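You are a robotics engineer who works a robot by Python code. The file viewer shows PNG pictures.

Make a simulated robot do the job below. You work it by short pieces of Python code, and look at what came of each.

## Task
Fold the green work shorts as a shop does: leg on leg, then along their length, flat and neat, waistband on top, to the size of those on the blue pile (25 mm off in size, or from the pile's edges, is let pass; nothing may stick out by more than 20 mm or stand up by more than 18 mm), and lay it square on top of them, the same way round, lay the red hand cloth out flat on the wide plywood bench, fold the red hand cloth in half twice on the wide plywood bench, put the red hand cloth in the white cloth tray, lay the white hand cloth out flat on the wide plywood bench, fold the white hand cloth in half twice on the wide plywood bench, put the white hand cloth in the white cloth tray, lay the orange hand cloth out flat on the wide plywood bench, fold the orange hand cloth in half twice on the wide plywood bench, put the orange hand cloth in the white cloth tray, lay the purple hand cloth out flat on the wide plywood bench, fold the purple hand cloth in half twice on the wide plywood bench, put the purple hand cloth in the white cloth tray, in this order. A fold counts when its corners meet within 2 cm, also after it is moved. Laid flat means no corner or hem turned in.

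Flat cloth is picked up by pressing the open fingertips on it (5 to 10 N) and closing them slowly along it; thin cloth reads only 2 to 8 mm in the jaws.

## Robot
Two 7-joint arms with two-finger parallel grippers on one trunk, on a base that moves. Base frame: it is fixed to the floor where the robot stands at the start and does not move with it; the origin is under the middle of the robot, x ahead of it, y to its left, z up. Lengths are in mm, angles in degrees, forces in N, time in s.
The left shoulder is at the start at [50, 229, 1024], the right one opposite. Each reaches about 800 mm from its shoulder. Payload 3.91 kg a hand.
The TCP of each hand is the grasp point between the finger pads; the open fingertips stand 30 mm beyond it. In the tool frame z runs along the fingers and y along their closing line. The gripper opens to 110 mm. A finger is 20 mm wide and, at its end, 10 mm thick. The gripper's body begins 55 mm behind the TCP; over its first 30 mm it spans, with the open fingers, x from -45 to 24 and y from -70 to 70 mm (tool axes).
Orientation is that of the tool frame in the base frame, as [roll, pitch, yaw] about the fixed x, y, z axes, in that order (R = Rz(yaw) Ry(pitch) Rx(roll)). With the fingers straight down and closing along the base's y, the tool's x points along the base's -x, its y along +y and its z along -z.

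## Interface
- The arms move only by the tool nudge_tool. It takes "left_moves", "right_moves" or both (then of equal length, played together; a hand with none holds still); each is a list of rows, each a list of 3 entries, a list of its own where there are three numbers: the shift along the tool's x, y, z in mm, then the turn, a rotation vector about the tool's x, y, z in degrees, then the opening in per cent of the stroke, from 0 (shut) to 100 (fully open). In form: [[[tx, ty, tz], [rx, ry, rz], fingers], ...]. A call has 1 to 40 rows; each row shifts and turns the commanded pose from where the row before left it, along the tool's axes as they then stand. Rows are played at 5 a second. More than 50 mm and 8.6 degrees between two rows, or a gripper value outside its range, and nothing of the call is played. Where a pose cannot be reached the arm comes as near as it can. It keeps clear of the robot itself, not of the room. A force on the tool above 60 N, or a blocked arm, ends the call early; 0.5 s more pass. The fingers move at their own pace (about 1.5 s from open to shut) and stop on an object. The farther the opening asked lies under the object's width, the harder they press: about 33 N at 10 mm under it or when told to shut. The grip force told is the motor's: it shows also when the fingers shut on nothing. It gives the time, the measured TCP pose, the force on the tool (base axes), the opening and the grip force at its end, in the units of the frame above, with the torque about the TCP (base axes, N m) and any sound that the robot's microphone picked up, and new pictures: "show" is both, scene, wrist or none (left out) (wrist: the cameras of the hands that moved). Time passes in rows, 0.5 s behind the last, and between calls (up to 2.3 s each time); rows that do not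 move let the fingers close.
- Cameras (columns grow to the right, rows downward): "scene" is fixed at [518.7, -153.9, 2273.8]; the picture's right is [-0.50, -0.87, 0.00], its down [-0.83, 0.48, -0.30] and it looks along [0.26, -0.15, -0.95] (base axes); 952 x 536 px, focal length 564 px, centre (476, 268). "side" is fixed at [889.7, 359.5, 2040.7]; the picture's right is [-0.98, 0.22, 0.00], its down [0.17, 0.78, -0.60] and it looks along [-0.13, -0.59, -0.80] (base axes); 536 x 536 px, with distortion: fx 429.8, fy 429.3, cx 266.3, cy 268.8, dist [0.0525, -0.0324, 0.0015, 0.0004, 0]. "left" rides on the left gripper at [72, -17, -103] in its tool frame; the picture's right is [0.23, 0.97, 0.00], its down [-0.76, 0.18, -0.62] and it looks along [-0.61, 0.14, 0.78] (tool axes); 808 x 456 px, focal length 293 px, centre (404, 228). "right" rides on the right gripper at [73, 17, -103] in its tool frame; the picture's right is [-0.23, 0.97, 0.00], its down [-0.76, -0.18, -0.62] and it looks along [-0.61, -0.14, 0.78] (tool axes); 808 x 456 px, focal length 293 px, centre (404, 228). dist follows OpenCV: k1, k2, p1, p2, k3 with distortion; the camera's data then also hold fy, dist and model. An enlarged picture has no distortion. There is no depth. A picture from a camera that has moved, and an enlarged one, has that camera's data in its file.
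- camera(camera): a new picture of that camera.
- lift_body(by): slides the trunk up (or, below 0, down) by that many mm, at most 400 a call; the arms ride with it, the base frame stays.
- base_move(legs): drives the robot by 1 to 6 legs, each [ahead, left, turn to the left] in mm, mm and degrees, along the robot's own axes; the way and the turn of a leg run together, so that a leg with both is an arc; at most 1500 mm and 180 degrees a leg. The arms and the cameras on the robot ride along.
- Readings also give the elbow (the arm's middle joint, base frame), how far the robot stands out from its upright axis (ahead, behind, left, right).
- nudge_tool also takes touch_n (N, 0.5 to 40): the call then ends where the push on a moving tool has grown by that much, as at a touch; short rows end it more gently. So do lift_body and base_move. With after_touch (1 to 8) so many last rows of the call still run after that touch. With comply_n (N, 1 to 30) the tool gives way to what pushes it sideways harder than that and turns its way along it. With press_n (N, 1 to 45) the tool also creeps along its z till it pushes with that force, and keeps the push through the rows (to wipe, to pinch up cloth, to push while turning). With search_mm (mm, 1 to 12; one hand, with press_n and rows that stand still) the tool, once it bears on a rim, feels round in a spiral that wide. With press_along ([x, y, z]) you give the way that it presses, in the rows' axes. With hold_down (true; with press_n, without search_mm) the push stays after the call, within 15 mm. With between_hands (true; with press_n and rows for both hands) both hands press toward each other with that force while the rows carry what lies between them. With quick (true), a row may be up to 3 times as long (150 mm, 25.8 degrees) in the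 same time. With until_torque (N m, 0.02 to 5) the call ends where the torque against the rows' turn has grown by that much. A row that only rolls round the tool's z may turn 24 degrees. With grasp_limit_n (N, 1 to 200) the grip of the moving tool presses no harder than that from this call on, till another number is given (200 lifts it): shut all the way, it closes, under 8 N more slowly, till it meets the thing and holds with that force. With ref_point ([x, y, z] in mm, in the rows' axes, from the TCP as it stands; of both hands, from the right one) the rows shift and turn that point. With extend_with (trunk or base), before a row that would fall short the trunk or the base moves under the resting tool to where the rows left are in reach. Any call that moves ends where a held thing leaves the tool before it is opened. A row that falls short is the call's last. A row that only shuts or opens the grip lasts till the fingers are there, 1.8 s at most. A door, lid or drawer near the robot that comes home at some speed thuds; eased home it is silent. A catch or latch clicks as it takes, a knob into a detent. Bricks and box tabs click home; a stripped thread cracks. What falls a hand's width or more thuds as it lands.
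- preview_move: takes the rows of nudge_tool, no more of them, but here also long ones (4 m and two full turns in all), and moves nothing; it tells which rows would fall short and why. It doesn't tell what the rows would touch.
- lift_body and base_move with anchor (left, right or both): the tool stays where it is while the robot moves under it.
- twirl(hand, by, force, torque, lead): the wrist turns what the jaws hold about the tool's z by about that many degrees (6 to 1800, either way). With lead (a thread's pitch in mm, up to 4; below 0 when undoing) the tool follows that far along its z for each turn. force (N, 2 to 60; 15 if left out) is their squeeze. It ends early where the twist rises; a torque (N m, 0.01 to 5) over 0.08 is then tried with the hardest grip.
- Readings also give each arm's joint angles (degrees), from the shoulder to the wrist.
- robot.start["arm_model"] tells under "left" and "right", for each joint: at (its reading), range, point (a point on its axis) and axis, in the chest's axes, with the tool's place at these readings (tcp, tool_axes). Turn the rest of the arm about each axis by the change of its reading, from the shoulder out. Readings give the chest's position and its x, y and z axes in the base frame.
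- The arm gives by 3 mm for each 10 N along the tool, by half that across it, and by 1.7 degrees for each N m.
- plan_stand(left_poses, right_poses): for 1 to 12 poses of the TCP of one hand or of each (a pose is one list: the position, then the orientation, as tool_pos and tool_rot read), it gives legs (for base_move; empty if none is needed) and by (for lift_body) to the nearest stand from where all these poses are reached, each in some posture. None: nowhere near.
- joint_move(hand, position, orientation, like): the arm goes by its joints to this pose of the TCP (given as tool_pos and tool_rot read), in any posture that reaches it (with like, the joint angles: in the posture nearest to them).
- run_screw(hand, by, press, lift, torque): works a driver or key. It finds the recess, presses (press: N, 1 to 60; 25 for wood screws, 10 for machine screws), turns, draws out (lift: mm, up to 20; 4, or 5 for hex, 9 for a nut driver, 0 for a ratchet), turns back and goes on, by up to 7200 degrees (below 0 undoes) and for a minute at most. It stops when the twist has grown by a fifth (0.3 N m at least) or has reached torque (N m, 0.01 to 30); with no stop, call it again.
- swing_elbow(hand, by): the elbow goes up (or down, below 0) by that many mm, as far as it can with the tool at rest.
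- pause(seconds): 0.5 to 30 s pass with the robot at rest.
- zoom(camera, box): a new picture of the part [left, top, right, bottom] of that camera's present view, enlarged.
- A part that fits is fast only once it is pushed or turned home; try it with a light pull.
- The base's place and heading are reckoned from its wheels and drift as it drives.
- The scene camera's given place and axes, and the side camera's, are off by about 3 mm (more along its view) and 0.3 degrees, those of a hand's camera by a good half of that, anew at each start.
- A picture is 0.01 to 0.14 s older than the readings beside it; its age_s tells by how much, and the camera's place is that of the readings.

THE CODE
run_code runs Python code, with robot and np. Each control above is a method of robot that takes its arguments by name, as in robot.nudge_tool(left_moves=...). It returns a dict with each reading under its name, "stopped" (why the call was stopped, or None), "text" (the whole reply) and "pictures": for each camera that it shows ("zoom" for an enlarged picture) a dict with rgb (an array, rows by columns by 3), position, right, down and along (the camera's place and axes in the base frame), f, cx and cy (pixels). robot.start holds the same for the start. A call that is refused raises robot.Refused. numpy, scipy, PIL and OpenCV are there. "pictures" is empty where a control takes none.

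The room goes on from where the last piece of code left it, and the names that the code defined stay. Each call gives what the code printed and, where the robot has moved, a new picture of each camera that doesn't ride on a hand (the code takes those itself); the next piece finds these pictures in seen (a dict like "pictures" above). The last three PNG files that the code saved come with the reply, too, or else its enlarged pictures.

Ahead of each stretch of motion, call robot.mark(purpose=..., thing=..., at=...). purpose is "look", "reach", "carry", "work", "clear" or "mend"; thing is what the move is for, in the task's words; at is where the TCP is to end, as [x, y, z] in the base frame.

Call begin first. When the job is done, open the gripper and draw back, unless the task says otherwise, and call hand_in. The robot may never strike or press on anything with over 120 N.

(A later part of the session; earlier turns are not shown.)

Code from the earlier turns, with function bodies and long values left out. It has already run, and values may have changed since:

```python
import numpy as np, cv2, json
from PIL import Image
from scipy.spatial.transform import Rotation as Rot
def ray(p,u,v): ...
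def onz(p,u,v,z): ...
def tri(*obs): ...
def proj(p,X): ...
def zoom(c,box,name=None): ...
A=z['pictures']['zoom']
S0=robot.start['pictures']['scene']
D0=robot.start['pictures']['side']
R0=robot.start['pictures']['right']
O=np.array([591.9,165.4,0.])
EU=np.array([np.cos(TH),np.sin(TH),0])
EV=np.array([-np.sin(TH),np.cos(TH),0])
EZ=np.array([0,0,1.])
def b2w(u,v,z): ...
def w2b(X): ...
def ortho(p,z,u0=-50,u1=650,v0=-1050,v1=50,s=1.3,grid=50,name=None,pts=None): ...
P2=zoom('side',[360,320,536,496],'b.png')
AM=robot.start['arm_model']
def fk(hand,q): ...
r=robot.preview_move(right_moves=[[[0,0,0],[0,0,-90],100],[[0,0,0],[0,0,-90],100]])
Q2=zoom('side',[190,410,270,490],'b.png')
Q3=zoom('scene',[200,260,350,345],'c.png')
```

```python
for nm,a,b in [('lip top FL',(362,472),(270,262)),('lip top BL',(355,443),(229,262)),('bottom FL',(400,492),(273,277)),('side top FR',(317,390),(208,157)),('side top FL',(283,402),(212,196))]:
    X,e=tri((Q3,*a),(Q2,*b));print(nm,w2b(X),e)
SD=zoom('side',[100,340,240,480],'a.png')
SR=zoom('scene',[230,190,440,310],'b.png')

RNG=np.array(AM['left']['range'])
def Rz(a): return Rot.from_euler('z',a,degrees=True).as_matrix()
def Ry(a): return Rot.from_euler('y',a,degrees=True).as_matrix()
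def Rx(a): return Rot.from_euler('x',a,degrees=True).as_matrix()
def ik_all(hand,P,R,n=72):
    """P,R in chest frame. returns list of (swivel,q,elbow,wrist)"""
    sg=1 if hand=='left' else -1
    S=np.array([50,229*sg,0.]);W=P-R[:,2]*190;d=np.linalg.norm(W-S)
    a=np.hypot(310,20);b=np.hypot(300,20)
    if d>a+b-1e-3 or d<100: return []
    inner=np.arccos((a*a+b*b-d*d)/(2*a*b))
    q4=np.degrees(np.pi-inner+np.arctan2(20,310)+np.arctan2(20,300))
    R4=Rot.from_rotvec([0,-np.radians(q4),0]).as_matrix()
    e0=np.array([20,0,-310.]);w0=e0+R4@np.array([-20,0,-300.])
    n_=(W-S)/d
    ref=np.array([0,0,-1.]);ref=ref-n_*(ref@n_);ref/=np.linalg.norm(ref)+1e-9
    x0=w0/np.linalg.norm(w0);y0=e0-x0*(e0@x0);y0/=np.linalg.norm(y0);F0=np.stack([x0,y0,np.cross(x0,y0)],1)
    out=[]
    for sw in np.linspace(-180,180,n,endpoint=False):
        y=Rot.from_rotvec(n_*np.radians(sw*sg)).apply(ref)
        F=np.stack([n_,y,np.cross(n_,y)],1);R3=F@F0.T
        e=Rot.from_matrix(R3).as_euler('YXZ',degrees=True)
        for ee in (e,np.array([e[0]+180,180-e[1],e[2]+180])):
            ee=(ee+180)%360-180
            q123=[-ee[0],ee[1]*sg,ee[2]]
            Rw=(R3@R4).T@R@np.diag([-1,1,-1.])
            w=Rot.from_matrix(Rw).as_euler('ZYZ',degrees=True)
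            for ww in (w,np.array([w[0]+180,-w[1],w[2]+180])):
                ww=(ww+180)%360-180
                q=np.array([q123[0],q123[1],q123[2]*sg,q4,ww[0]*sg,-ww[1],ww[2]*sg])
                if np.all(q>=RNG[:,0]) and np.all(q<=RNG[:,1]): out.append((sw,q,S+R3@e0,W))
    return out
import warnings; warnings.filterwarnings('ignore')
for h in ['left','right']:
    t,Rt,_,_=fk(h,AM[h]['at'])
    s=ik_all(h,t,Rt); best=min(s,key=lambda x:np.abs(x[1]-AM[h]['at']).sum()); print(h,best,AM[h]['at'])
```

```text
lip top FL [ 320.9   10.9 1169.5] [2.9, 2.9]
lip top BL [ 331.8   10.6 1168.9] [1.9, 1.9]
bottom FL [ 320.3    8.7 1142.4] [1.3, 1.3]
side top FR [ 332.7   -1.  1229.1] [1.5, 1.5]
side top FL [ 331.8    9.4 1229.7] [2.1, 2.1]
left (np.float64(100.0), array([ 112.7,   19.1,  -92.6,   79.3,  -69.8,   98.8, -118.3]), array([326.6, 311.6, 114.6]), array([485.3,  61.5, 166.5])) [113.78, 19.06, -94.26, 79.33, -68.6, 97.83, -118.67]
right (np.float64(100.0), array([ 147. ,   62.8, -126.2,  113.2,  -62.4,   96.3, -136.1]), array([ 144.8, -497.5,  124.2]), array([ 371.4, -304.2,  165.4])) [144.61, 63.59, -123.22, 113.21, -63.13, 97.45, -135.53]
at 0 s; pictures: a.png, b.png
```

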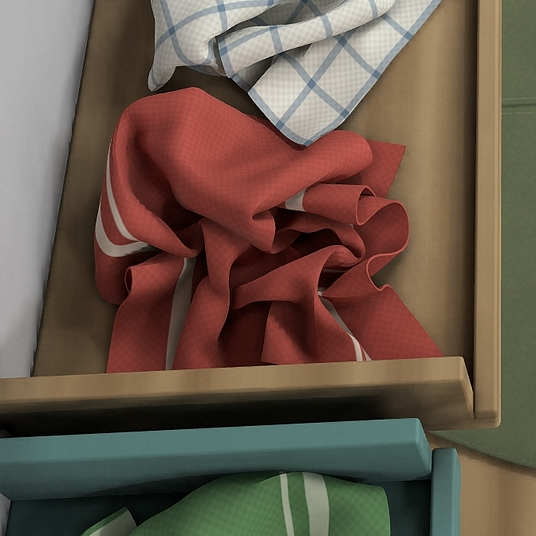

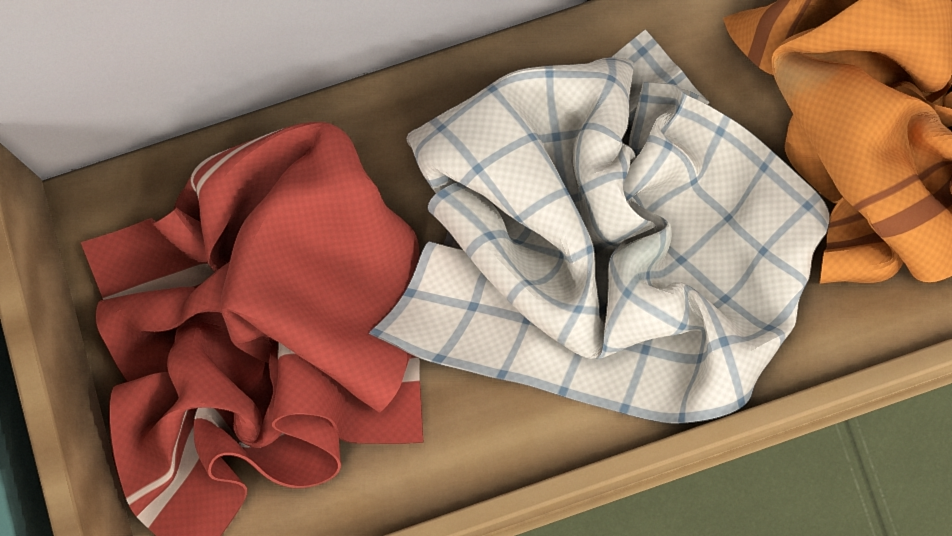

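```python
from scipy.interpolate import PchipInterpolator
from scipy.spatial.transform import Slerp
RB=np.stack([EU,EV,EZ],1)
RD=np.diag([1,-1,-1.])
def ori(az,tilt=0,roll=0): return Rz(az)@Ry(-tilt)@RD@Rz(roll)   # in bench frame
ST=dict(robot.start)
# told (odometry) frame -> true bench frame:  X_b = CR @ X_told + CT + OFF[hand]
CAL={'R':RB.T.copy(),'T':-RB.T@O}
OFF={'left':np.zeros(3),'right':np.zeros(3)}
def upd(r):
    for k,v in r.items():
        if k not in('pictures',): ST[k]=v
    return r
def cur(h):
    P=np.array(ST[h+'_tool_pos'],float);R=Rot.from_euler('xyz',ST[h+'_tool_rot'],degrees=True).as_matrix()
    return CAL['R']@P+CAL['T']+OFF[h],CAL['R']@R
def told(h,P,R):
    return CAL['R'].T@(np.asarray(P)-CAL['T']-OFF[h]),CAL['R'].T@R
def desc(R):
    zt=R[:,2];tilt=np.degrees(np.arccos(np.clip(-zt[2],-1,1)))
    az=np.degrees(np.arctan2(zt[1],zt[0])) if tilt>3 else np.degrees(np.arctan2(R[1,0],R[0,0]))
    M=ori(az,tilt).T@R
    return np.array([az,tilt,np.degrees(np.arctan2(M[1,0],M[0,0]))])
def basepose():
    x,y,h=ST['robot x, y, heading'];P=CAL['R']@np.array([x,y,0])+CAL['T']
    return np.array([P[0],P[1],h+np.degrees(np.arctan2(CAL['R'][1,0],CAL['R'][0,0]))])
def rep(hs=('left','right')):
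    print('t',ST['time'],'stopped',ST['stopped'],'base',basepose(),'chest z',ST['chest position'][2])
    for h in hs:
        P,R=cur(h);print(' ',h,P,desc(R),'w',ST[h+'_gripper_width'],'gf',ST[h+'_grasp_force'],'F',CAL['R']@np.array(ST[h+'_contact_force']),'q',np.array(ST[h+'_joint angles']).round(),'elb',(CAL['R']@np.array(ST[h+'_elbow'])+CAL['T']).round())
def box(x0,x1,y0,y1,z0,z1,n=4):
    return np.array([[a,b,c] for a in np.linspace(x0,x1,n) for b in np.linspace(y0,y1,n) for c in np.linspace(z0,z1,n)])
def handpts(h,w=110):
    cy=-17 if h=='left' else 17
    fing=np.vstack([box(-10,10,s*w/2,s*(w/2+10),-55,30,3) for s in(1,-1)])
    sph=np.array([[np.cos(a)*np.cos(b),np.sin(a)*np.cos(b),np.sin(b)] for a in np.linspace(0,2*np.pi,10,endpoint=False) for b in np.linspace(-1.4,1.4,7)])*52+[0,0,-190]
    body=np.vstack([box(-45,24,-70,70,-85,-55),box(-45,30,-75,75,-120,-85),box(-78,-40,-20,20,-135,-100,3),box(62,100,cy-20,cy+20,-130,-95,3),sph])
    return fing,body
BOXES={'shelf':([320,-1015,1140],[560,12,1170]),'sideL':([331,-2,1140],[560,12,1230]),'sideR':([331,-1015,1140],[560,-1000,1230]),'wall':([556,-2000,0],[700,2000,2500]),'bench':([0,-1000,770],[560,0,800]),'tealshelf':([325,25,1130],[560,800,1230]),'pole':([10,-1130,0],[70,-1070,2000]),'pile':([185,-950,800],[430,-655,841]),'tray':([335,-980,1155],[548,-640,1216])}
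def sdist(X,b):
    lo,hi=np.array(b[0]),np.array(b[1]);d=np.maximum(lo-X,X-hi)
    return np.linalg.norm(np.maximum(d,0),axis=-1)+np.minimum(d.max(-1),0)
def clear(h,poses,thr=25):
    res={}
    for i,(P,R,g) in enumerate(poses):
        f,b=handpts(h,g*1.1)
        for nm,X in(('fing',f@R.T+P),('body',b@R.T+P)):
            for k,B_ in BOXES.items():
                d=sdist(X,B_).min()
                if d<thr and d<res.get((nm,k),(1e9,))[0]: res[(nm,k)]=(round(d),i)
    return res
def tochest(P,R,base,zc=1024):
    Rb=Rz(base[2]);return Rb.T@(np.asarray(P,float)-[base[0],base[1],zc]),Rb.T@R
def feas(h,P,R,base,zc=1024):
    Pc,Rc=tochest(P,R,base,zc);s=ik_all(h,Pc,Rc,36)
    d=np.linalg.norm(Pc-Rc[:,2]*190-[50,229*(1 if h=='left' else -1),0])
    if not s: return 'NO d=%d'%d
    m=[(np.minimum(q-RNG[:,0],RNG[:,1]-q)[[0,1,2,4,5,6]].min(),sw,q,e) for sw,q,e,_ in s]
    b=max(m,key=lambda x:x[0])
    return 'd=%d margin %d sw %d q %s elbow %s n=%d'%(d,b[0],b[1],b[2].round(),(Rz(base[2])@b[3]+[base[0],base[1],zc]).round(),len(s))
for base in [(-245,-40,-15),(-245,-80,-10)]:
    print(base)
    print(feas('left',[490,-140,822],ori(-25,55),base))
    print(feas('right',[65,-22,832],ori(90,0),base))
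    b2=(base[0],base[1]-290,base[2])
    print(feas('left',[490,-500,850],ori(-20,50,90),b2))
    print(feas('left',[490,-500,850],ori(-20,45,150),b2))
    print(feas('right',[65,-620,850],ori(90,55),b2))
```

```text
(-245, -40, -15)
d=551 margin 40 sw 90 q [  81.   17.  -92.   59.   42.  -39. -125.] elbow [170. 163. 977.] n=25
d=408 margin 20 sw 90 q [ 90.  -2. -90. 104. -90.  90.   1.] elbow [  51. -322. 1023.] n=14
d=592 margin 21 sw 90 q [ 85.  -1. -92.  36.  54. -46. 138.] elbow [ 154. -227.  998.] n=28
d=602 margin 17 sw 90 q [ 86.  -5. -91.  27.  63. -48.  68.] elbow [ 146. -248. 1004.] n=30
d=389 margin 46 sw 90 q [ 72.  71. -81. 108. -43.  69. -81.] elbow [-219. -871.  990.] n=27
(-245, -80, -10)
d=555 margin 38 sw 90 q [  81.   15.  -92.   57.   46.  -36. -131.] elbow [151. 147. 977.] n=27
d=419 margin 18 sw 90 q [ 90.  -5. -90. 101. -90.  90.   6.] elbow [  75. -322. 1023.] n=13
d=591 margin 20 sw 90 q [ 85.  -2. -92.  37.  56. -44. 134.] elbow [ 142. -238.  998.] n=28
d=601 margin 16 sw 90 q [ 86.  -6. -91.  28.  66. -46.  64.] elbow [ 135. -260. 1004.] n=28
d=352 margin 53 sw 90 q [ 65.  76. -75. 117. -46.  62. -76.] elbow [-202. -911.  990.] n=26
at 0 s; pictures: none, as the robot has not moved
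```

```python
def dense(starts,vias,step=35,astep=7.5,ease=True):
    """starts: {h:(P,R,g)}, vias:{h:[(P,R,g),...]} same count. returns {h:[poses]}"""
    hs=list(vias);n=len(vias[hs[0]])
    seq={h:[starts[h]]+[(np.asarray(p,float),R,g) for p,R,g in vias[h]] for h in hs}
    steps=np.broadcast_to(step,n)
    T=[0]
    for i in range(n):
        c=0.3
        for h in hs:
            a,b=seq[h][i],seq[h][i+1]
            c=max(c,np.linalg.norm(b[0]-a[0])/steps[i],np.degrees(Rot.from_matrix(a[1].T@b[1]).magnitude())/astep)
        T.append(T[-1]+c)
    T=np.array(T)
    e=min(1.5,T[-1]/3) if ease else 0
    N=max(1,int(np.ceil(T[-1]+e)))
    while True:
        tt=np.linspace(0,N,N*20+1)
        vel=np.minimum(1,np.minimum(tt,N-tt)/e+1e-3) if e>0 else np.ones_like(tt)
        s=np.concatenate([[0],np.cumsum((vel[1:]+vel[:-1])/2)]);s=(s/s[-1]*T[-1])[20::20];s[-1]=T[-1];s=np.clip(s,0,T[-1])
        out={};ok=True
        for h in hs:
            Ps=np.array([x[0] for x in seq[h]])
            P=PchipInterpolator(T,Ps)(s) if n>1 else Ps[0]+np.outer(s/T[-1],Ps[1]-Ps[0])
            R=Slerp(T,Rot.from_matrix(np.array([x[1] for x in seq[h]])))(s).as_matrix()
            G=np.interp(s,T,[x[2] for x in seq[h]])
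            out[h]=list(zip(P,R,G))
            if np.linalg.norm(np.diff(np.vstack([Ps[0],P]),axis=0),axis=1).max()>49: ok=False
            RR=np.concatenate([[seq[h][0][1]],R])
            if max(np.degrees(Rot.from_matrix(RR[i].T@RR[i+1]).magnitude()) for i in range(len(R)))>8.5: ok=False
        if ok: return out
        N+=1
def torows(start,poses):
    P0,R0_=start[0],start[1];rows=[]
    for P,R,g in poses:
        rows.append([[round(float(x),3) for x in R0_.T@(P-P0)],[round(float(x),4) for x in Rot.from_matrix(R0_.T@R).as_rotvec(degrees=True)],round(float(np.clip(g,0,100)),2)]);P0,R0_=P,R
    return rows
GR={'left':100.,'right':100.}
def go(left=None,right=None,step=35,astep=7.5,ease=True,dry=False,hold=0,quiet=False,**kw):
    vias={h:v for h,v in(('left',left),('right',right)) if v is not None}
    starts={h:(*cur(h),GR[h]) for h in vias}
    vias={h:[(starts[h][0] if p is None else p,starts[h][1] if R is None else R,GR[h] if g is None else g) for p,R,g in v] for h,v in vias.items()}
    D=dense(starts,vias,step,astep,ease)
    for h in D: D[h]+= [D[h][-1]]*hold
    rows={h:torows(starts[h],D[h]) for h in D};N=len(next(iter(rows.values())))
    if dry:
        print('rows',N,{h:clear(h,D[h]) for h in D})
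        k=max(1,int(np.ceil(N/40)));idx=list(range(N-1,-1,-k))[::-1]
        print(robot.preview_move(**{h+'_moves':torows(starts[h],[D[h][i] for i in idx]) for h in D})['text']);return D
    nch=int(np.ceil(N/40));cuts=np.linspace(0,N,nch+1).round().astype(int)
    for a,b in zip(cuts[:-1],cuts[1:]):
        r=upd(robot.nudge_tool(**{h+'_moves':rows[h][a:b] for h in rows},**kw))
        for h in rows: GR[h]=rows[h][b-1][2]
        if r['stopped']: break
    extra=[k for k in r if k not in robot.start]
    if extra: print({k:r[k] for k in extra})
    if not quiet: rep(list(vias))
    return r
def rebase(P,R,bfrom,bto):
    """pose that, held while the base goes bfrom->bto, ends at P,R"""
    M=Rz(bfrom[2]-bto[2]);return M@(np.asarray(P,float)-[bto[0],bto[1],0])+[bfrom[0],bfrom[1],0],M@R
def leg(bto,bfrom=None):
    b=basepose() if bfrom is None else bfrom
    d=Rz(-b[2])@[bto[0]-b[0],bto[1]-b[1],0];th=np.radians(bto[2]-b[2])
    if abs(th)>1e-4:
        M=np.array([[np.sin(th),-(1-np.cos(th))],[1-np.cos(th),np.sin(th)]])/th
        d=np.linalg.solve(M,d[:2])
    return [float(d[0]),float(d[1]),float(np.degrees(th))]
def mark(p,thing,P): robot.mark(purpose=p,thing=thing,at=[round(float(x),1) for x in (CAL['R'].T@(np.asarray(P,float)-CAL['T']))])
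rep()
b0=basepose();b1=(-245,-60,-12);b2=(-245,-360,-12)
def V(P,R,g,bt): return (*rebase(P,R,b0,bt),g)
PL,RL=cur('left');PR,RR_=cur('right')
Lv=[(PL+[20,15,-20],ori(-80,15),80),V([330,-70,930],ori(-30,57),50,b1)]
Rv=[(PR+[-10,70,-30],ori(150,0),80),V([45,-200,910],ori(90,0),50,b1)]
go(Lv,Rv,dry=True)
Lv2=Lv+[V([490,-140,822],ori(-32,55),50,b1),V([490,-175,900],ori(-30,52,30),0,b1),V([490,-505,850],ori(-25,48,110),0,b2)]
Rv2=Rv+[V([65,-22,832],ori(90,0),50,b1),V([65,-110,960],ori(90,15),0,b1),V([65,-620,850],ori(90,55),0,b2)]
go(Lv2,Rv2,dry=True);print(leg(b1))
```

```text
t 0.0 stopped None base [-554.8 -264.3    9.7] chest z 1023.7
  left [ -87.4 -120.  1000.2] [-169.6    0.2   -0. ] w 110.0 gf 0.1 F [0. 0. 0.] q [ 114.   19.  -94.   79.  -69.   98. -119.] elb [-288.   98. 1143.]
  right [-136.6 -501.   998.9] [-170.1    0.1   -0. ] w 110.0 gf 0.0 F [0. 0. 0.] q [ 145.   64. -123.  113.  -63.   97. -136.] elb [-324. -731. 1142.]
rows 25 {'left': {}, 'right': {}}
every row is in reach
rows 46 {'left': {('fing', 'bench'): (-3, 29), ('body', 'bench'): (16, 29)}, 'right': {}}
every row is in reach
[307.4877000432387, 211.76530194025898, -21.700000000000003]
at 0 s; pictures: scene, side
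```

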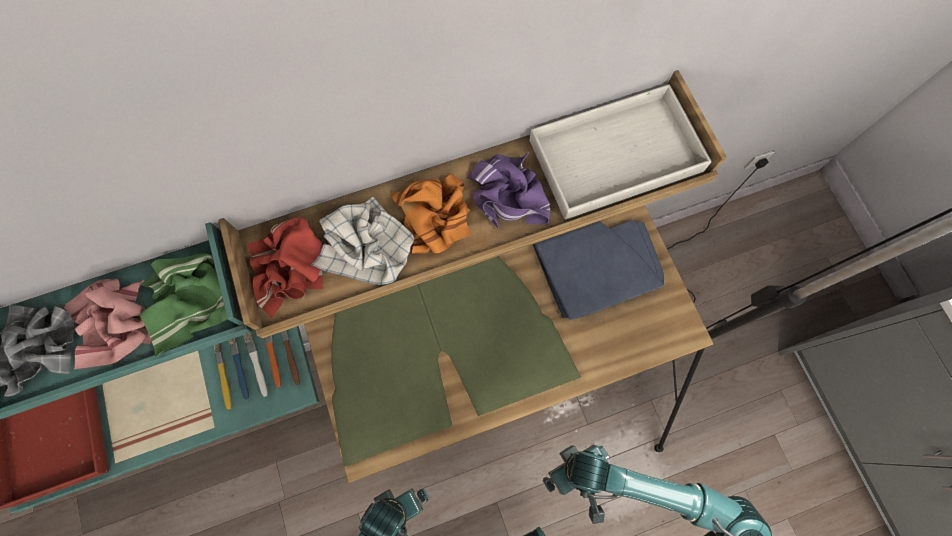

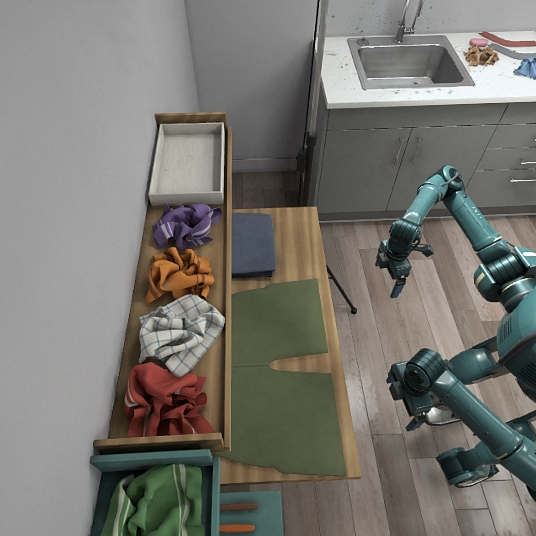

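```python
mark('reach','green work shorts',[330,-70,930])
r=go(Lv,Rv)
assert not r['stopped']
r=upd(robot.base_move(legs=[leg(b1)]));print(r['text'])
rep()
def cam(h,name=None,sc=2):
    p=robot.camera(camera=h)['pictures'][h]
    if name: Image.fromarray(p['rgb']).resize((int(p['rgb'].shape[1]*sc),int(p['rgb'].shape[0]*sc)),Image.LANCZOS).save(name)
    return p
Lc=cam('left','a.png');Rc=cam('right','b.png')
```

```text
{"left joints allow a turn about the tool's z of": [280.0, -160.0], "right joints allow a turn about the tool's z of": [230.0, -160.0]}
t 5.5 stopped None base [-554.8 -264.3    9.7] chest z 1023.4
  left [-17.  -61.7 930.1] [-8.5 57.1 -0.2] w 56.0 gf 0.1 F [-0.9 -0.5 -1.6] q [ 109.   42. -111.  113. -137.   49.   78.] elb [-348.  199. 1097.]
  right [-234.2 -287.4  909.7] [111.4   0.1  -0. ] w 56.0 gf 0.0 F [ 0.  -0.1  0.3] q [ 138.   24. -122.  126.  -55.   61.  -21.] elb [-250. -556. 1234.]
time: 8.2
left_tool_pos: [914.0, 52.2, 929.9]
left_tool_rot: [179.8, -57.1, -39.1]
left_contact_force: [-1.2, 0.1, -2.2]
left_torque: [-0.16, -0.28, 0.07]
left_gripper_width: 56.0
left_grasp_force: 0.1
left_joint angles: [109.3, 41.6, -111.3, 113.0, -137.1, 49.0, 78.0]
left_elbow: [763.0, 445.8, 1097.1]
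right_tool_pos: [612.4, -30.4, 909.8]
right_tool_rot: [180.0, 0.0, 80.7]
right_contact_force: [0.0, 0.2, -0.3]
right_torque: [-0.01, -0.01, 0.0]
right_gripper_width: 56.0
right_grasp_force: 0.0
right_joint angles: [138.5, 23.9, -122.1, 126.0, -55.4, 61.4, -21.5]
right_elbow: [461.0, -252.9, 1233.8]
trunk travel left (down, up): [-243.0, 260.0]
robot x, y, heading: [348.4, 153.3, -20.8]
stands out: [600.0, 300.0, 490.0, 400.0]
chest position: [348.3, 153.4, 1023.4]
chest axes: [[0.934, -0.3573, -0.0002], [0.3573, 0.934, 0.0], [0.0002, -0.0001, 1.0]]
t 8.2 stopped None base [-237.8  -53.8  -10.9] chest z 1023.4
  left [336.8 -56.1 929.9] [-29.4  57.1  -0.1] w 56.0 gf 0.1 F [-1.2 -0.1 -2.2] q [ 109.   42. -111.  113. -137.   49.   78.] elb [ 120.  306. 1097.]
  right [  53.9 -189.4  909.8] [90.6  0.   0. ] w 56.0 gf 0.0 F [-0.   0.2 -0.3] q [ 138.   24. -122.  126.  -55.   61.  -22.] elb [ -57. -435. 1234.]
at 8 s; pictures: scene, side, a.png, b.png
```

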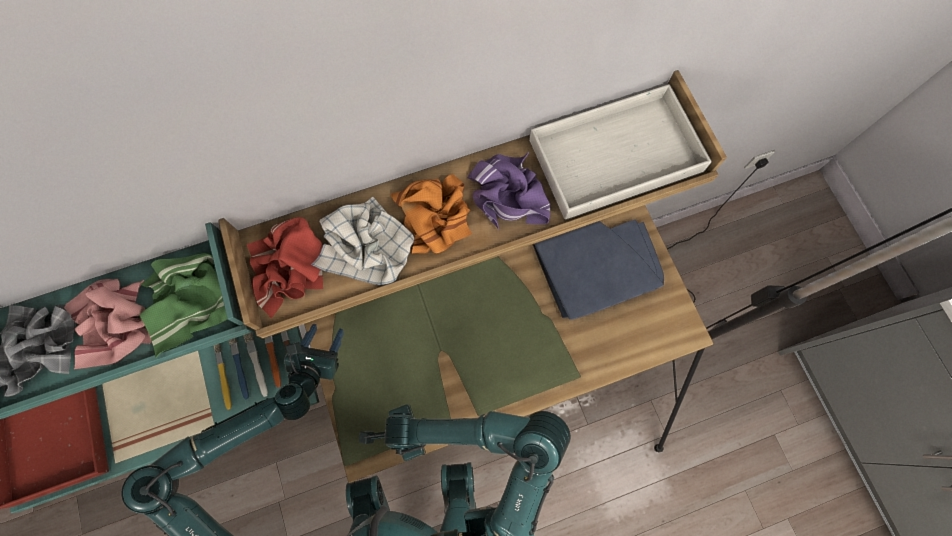

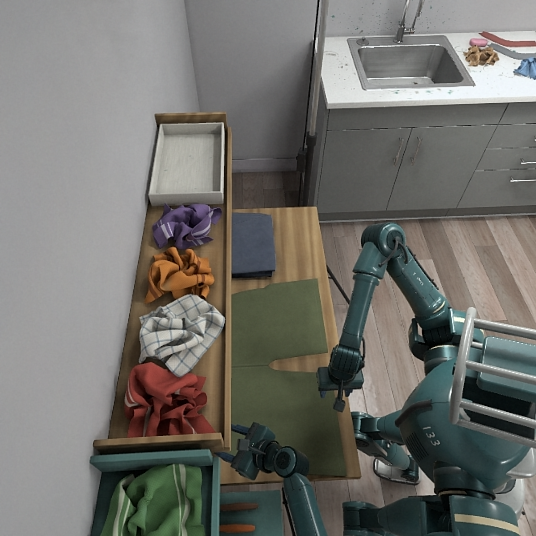

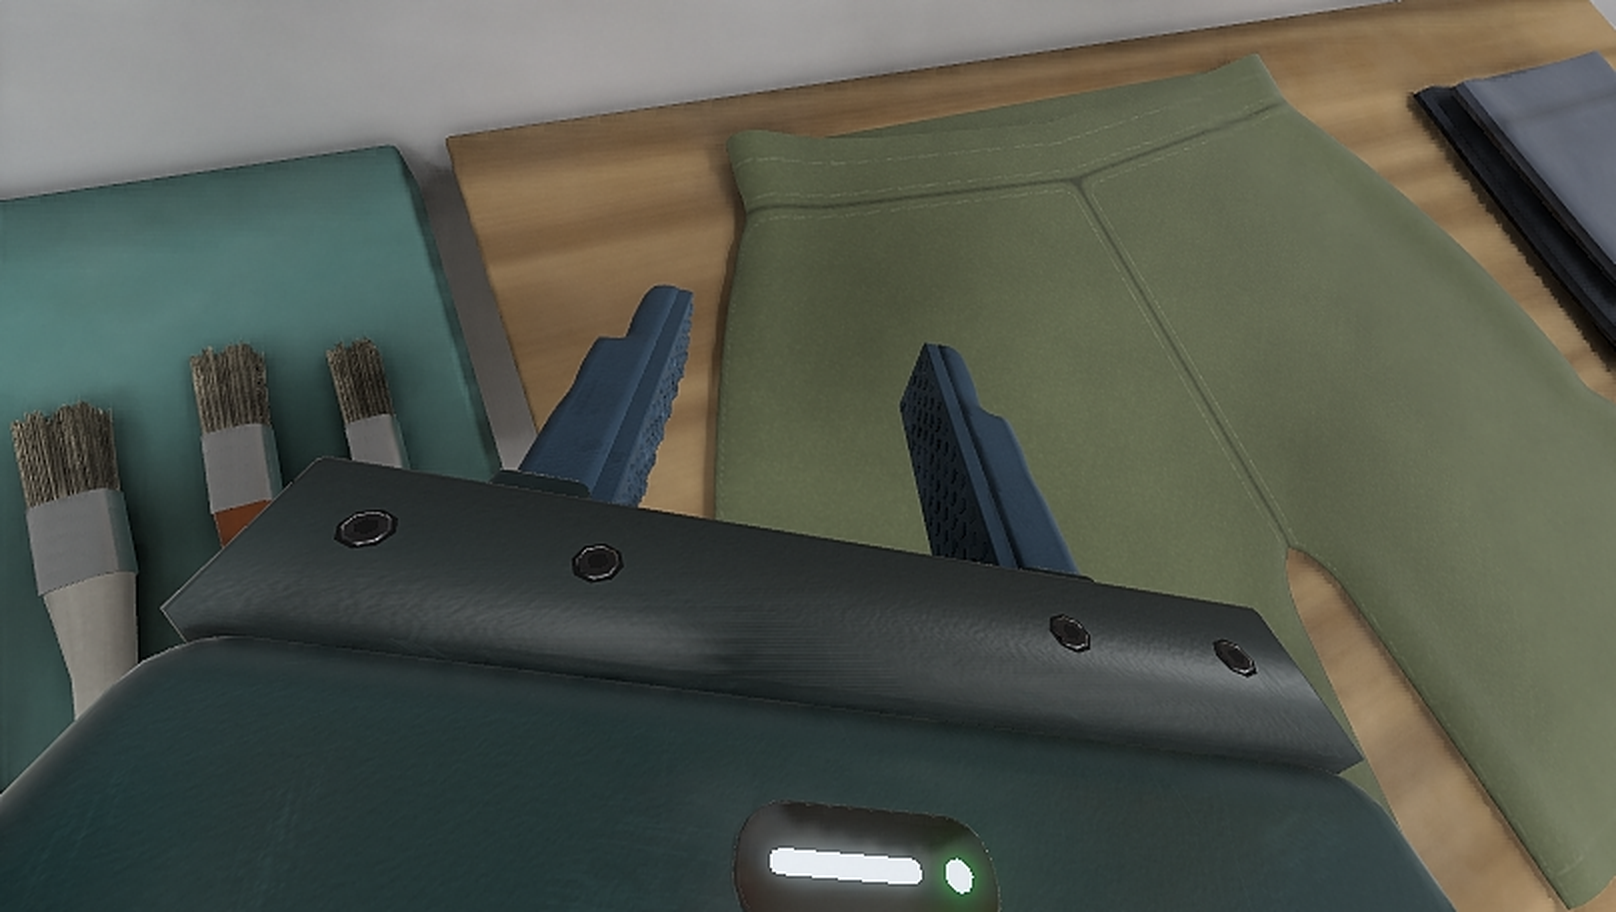

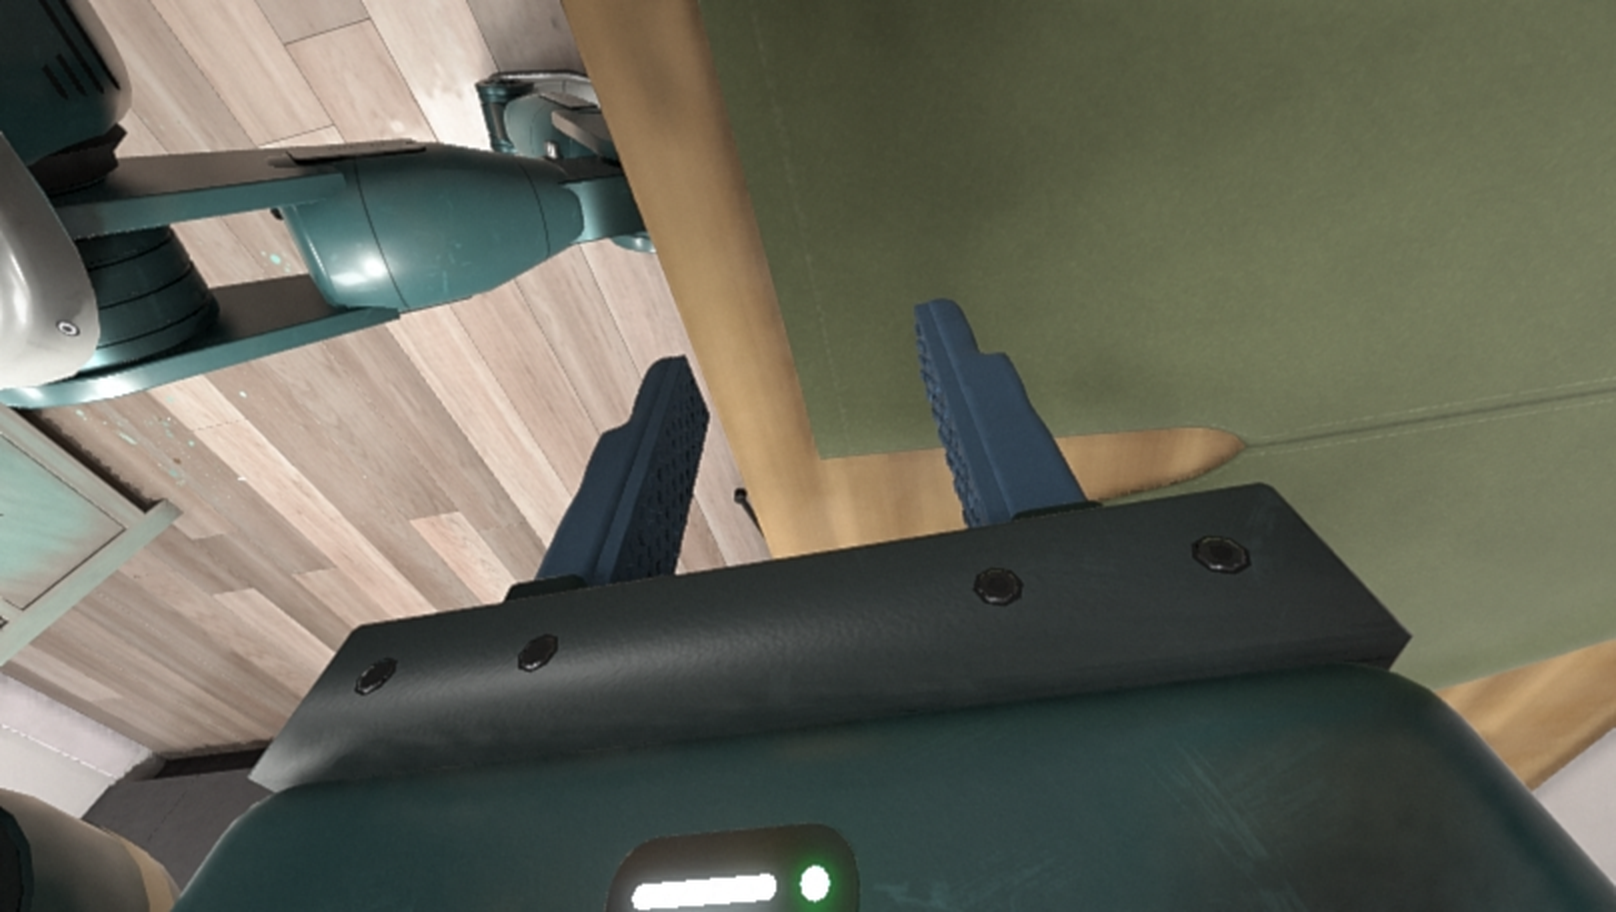

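```python
def truecam(p,h=None):
    """hand camera picture re-expressed in the true world frame"""
    q=dict(p);M=RB@CAL['R']
    q['position']=RB@(CAL['R']@np.array(p['position'])+CAL['T']+(OFF[h] if h else 0))+O
    for k in('right','down','along'): q[k]=M@np.array(p[k])
    return q
ortho(Lc,803,u0=0,u1=620,v0=-1000,v1=50,name='a.png')
ortho(Rc,803,u0=-50,u1=450,v0=-600,v1=0,s=1.6,name='b.png')
for nm,p,px,z_ in [('crotch L',Lc,(1290,546),803),('crotch R',Rc,(1246,446),803),('hem in L (R)',Rc,(819,459),803),('hem in R (L)',Lc,(1570,908),803),('bench BL',Lc,(447,137),800),('waist L',Lc,(731,135),810),('waist R',Lc,(1257,55),810),('band C',Lc,(1080,181),803),('band L',Lc,(745,210),806),('band R',Lc,(1288,99),806),('pile back top L',Lc,(1458,84),841),('pile back top R',Lc,(1600,52),841),('pile low',Lc,(1413,94),820)]:
    print(nm,w2b(onz(p,px[0]/2,px[1]/2,z_)))
print(w2b(onz(A,356,270,803)),w2b(onz(A,373,404,803)),w2b(onz(A,419,385,803)))
PZ=zoom('left',[680,0,808,200],'c.png')
```

```text
crotch L [ 235.9 -310.   803. ]
crotch R [ 228.7 -318.3  803. ]
hem in L (R) [  37.6 -283.9  803. ]
hem in R (L) [  47.6 -346.1  803. ]
bench BL [562.   12.8 800. ]
waist L [ 528.7 -116.4  810. ]
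waist R [ 527.4 -501.   810. ]
band C [ 465.1 -311.4  803. ]
band L [ 487.1 -109.   806. ]
band R [ 491.1 -509.2  806. ]
pile back top L [ 450.5 -592.9  841. ]
pile back top R [ 452.9 -774.2  841. ]
pile low [ 465. -598.  820.]
[ 228.1 -324.4  803. ] [  41.5 -285.2  803. ] [  43.6 -354.9  803. ]
at 8 s; pictures: a.png, b.png, c.png
```

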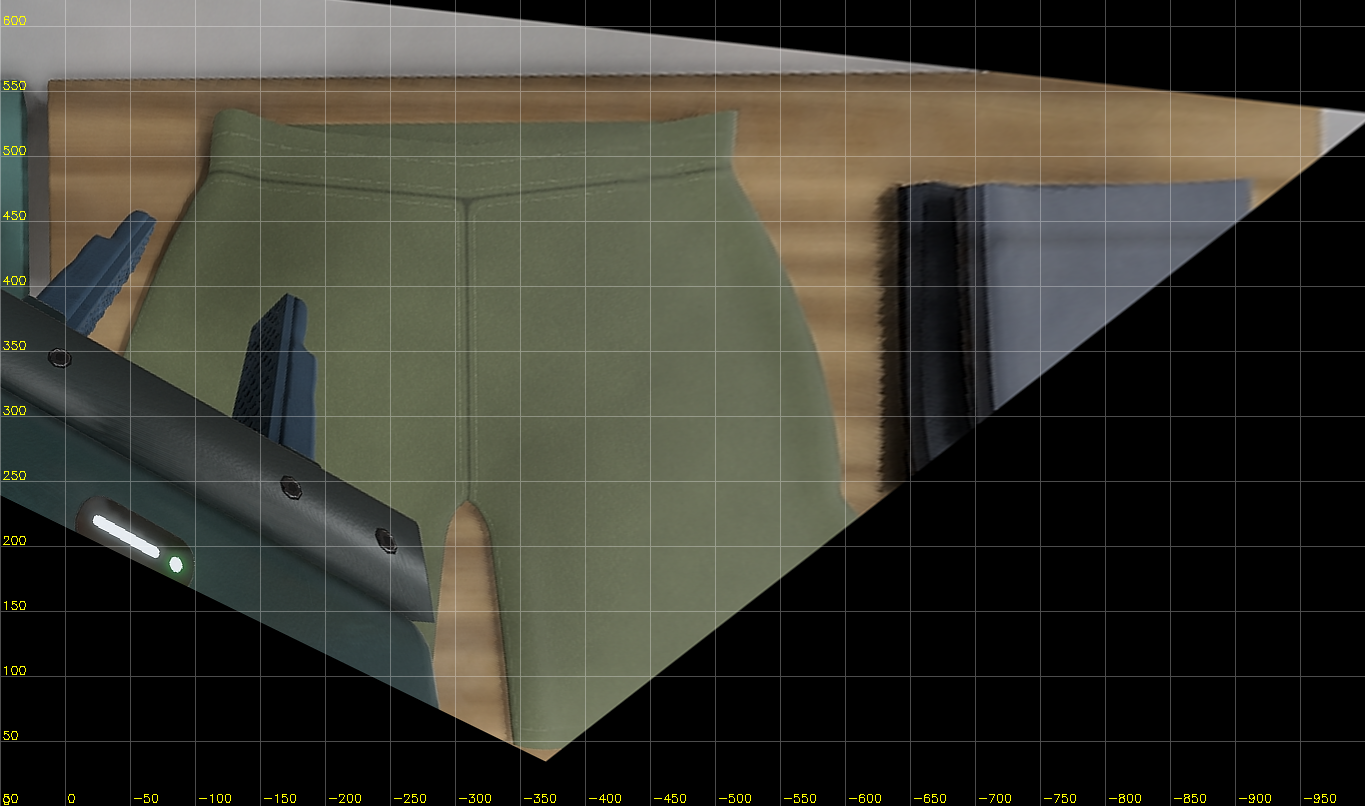

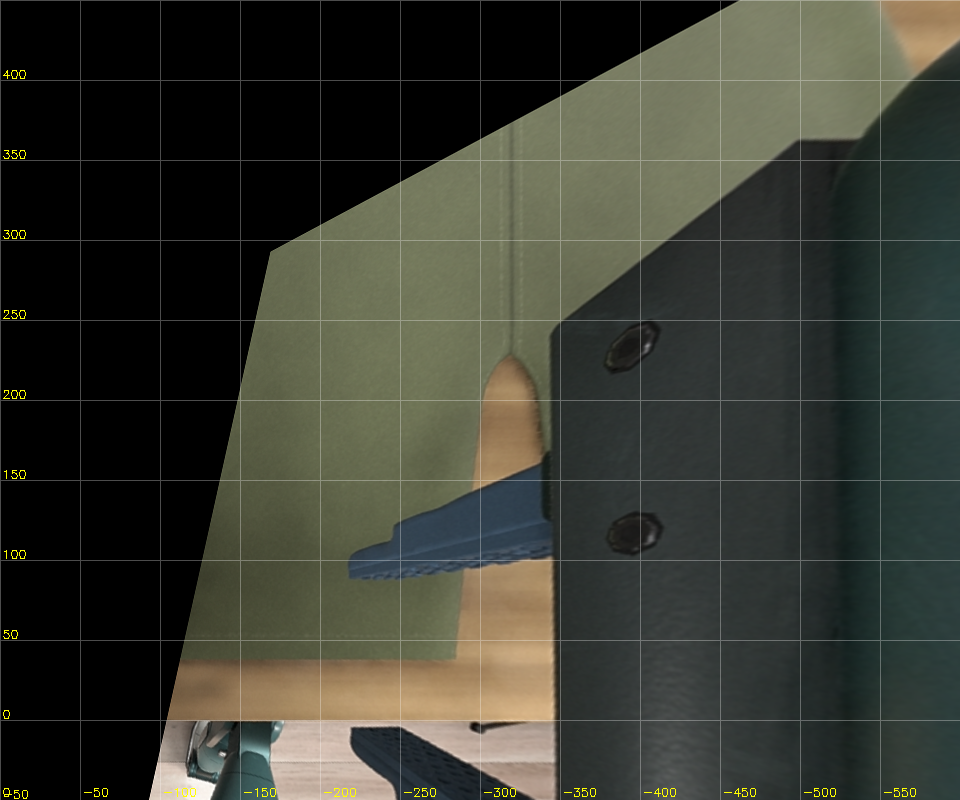

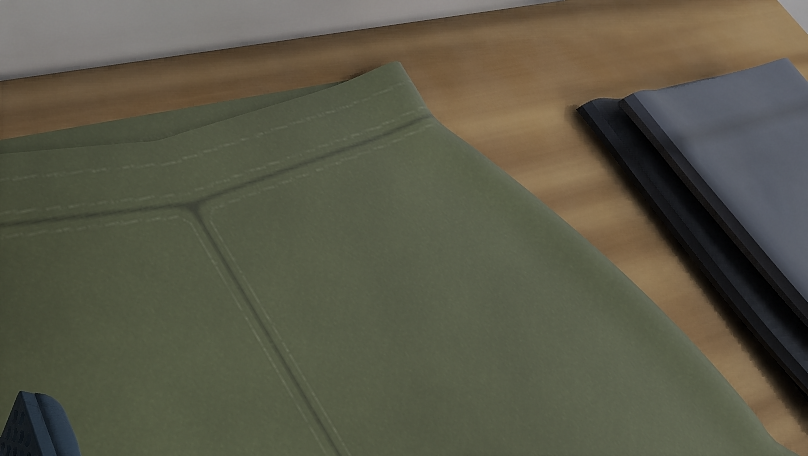

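```python
OFF['left']=np.array([-5.,-10,0]);OFF['right']=np.array([2.,-2,0])
def tcp_for(C_,R):
    """TCP for which the lowest edge of the fingertips' middle is at C_"""
    sx=0 if abs(R[2,0])<0.03 else -10*np.sign(R[2,0])
    return np.asarray(C_,float)-R@[sx,0,30]
def tip(h):
    P,R=cur(h);return P+R@[0,0,30]
RLg=ori(-28,55);RRg=ori(90,0)
TL=tcp_for([495,-156,822],RLg);TR=tcp_for([76,-18,818],RRg)
Lv=[(TL+[-25,12,35],RLg,45),(TL,RLg,45)]
Rv=[(TR+[0,-25,35],RRg,45),(TR,RRg,45)]
go(Lv,Rv,dry=True)
mark('reach','green work shorts',TL)
go(Lv,Rv,step=[35,20])
Lc=cam('left','a.png');Rc=cam('right','b.png')
```

```text
rows 8 {'left': {('fing', 'bench'): (22, 7)}, 'right': {('fing', 'bench'): (18, 7)}}
every row is in reach
{"left joints allow a turn about the tool's z of": [260.0, -160.0], "right joints allow a turn about the tool's z of": [90.0, -170.0]}
t 10.5 stopped None base [-237.3  -53.5  -10.9] chest z 1023.1
  left [ 478.5 -147.1  847.7] [-27.7  54.8   0.2] w 50.0 gf 0.1 F [-1.  -0.4 -1.7] q [  95.   14. -114.   62. -123.   30.   60.] elb [ 166.  161. 1041.]
  right [ 76.7 -17.5 847.4] [90.   0.2 -0. ] w 50.0 gf 0.0 F [-0.2  0.3  0.2] q [ 128.  -11. -117.  103.  -54.   54.   -8.] elb [  20. -261. 1202.]
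at 10 s; pictures: scene, side, a.png, b.png
```

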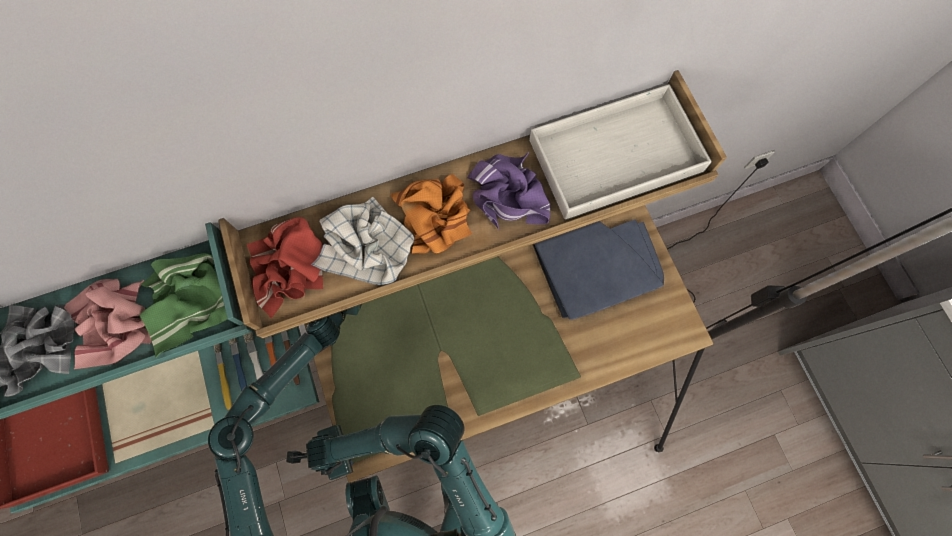

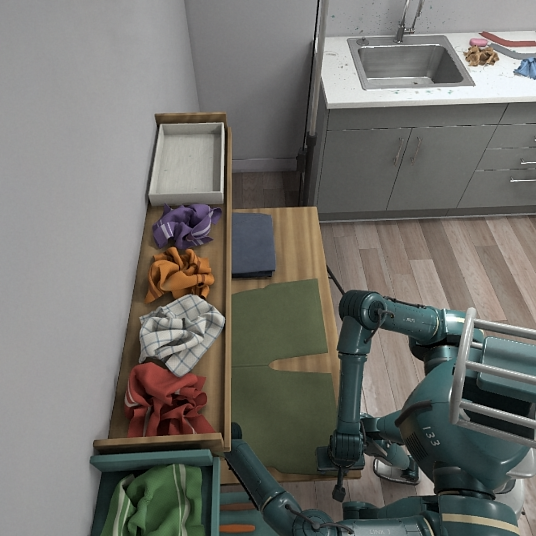

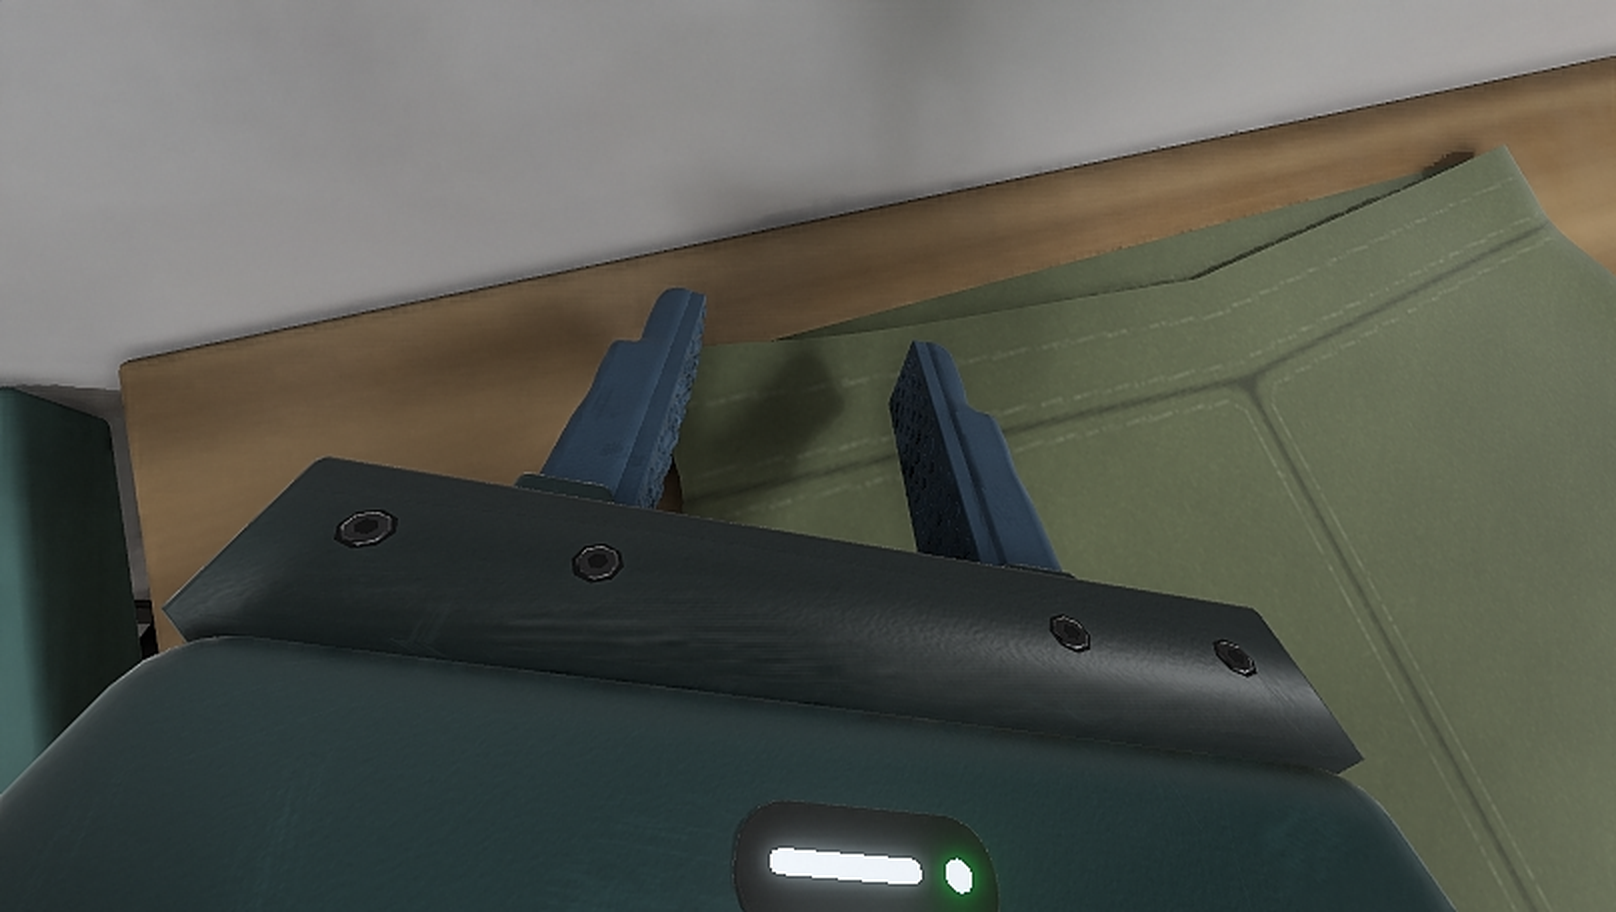

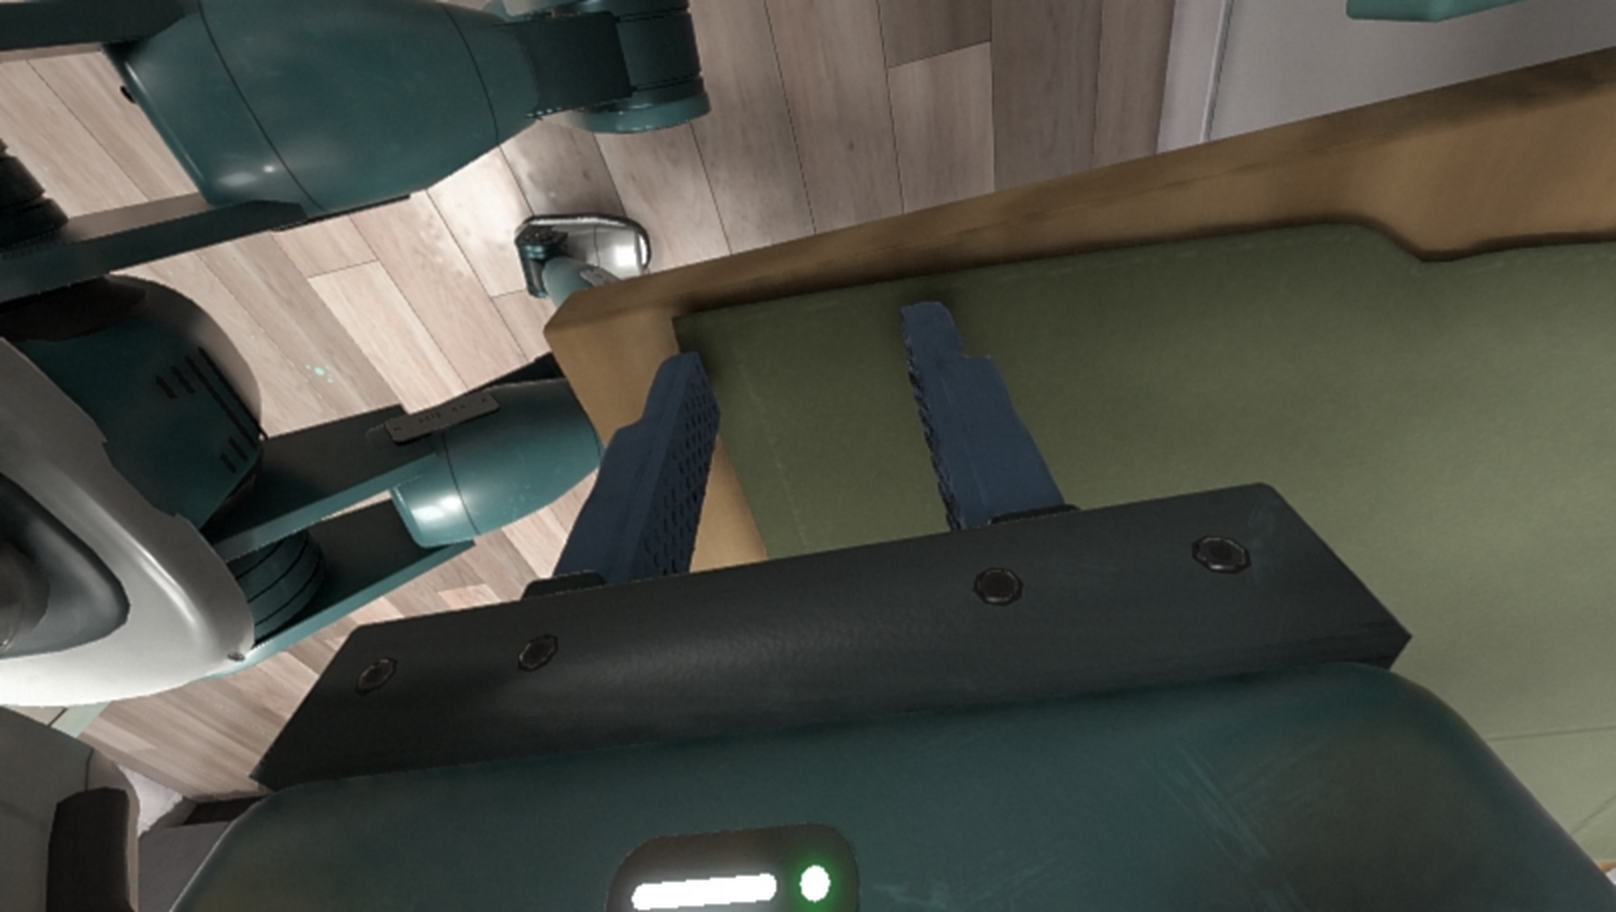

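```python
def foot(h):
    P,R=cur(h);w=ST[h+'_gripper_width']
    return [(P+R@[x,s*(w/2+t),30])[:2] for s in(1,-1) for t in(0,10) for x in(-10,10)]
ortho(truecam(Lc,'left'),805,u0=400,u1=600,v0=-400,v1=20,s=3,grid=20,name='a.png',pts=foot('left'))
ortho(truecam(Rc,'right'),804,u0=-20,u1=260,v0=-200,v1=40,s=3,grid=20,name='b.png',pts=foot('right'));
```

```text
at 10 s; pictures: a.png, b.png
```

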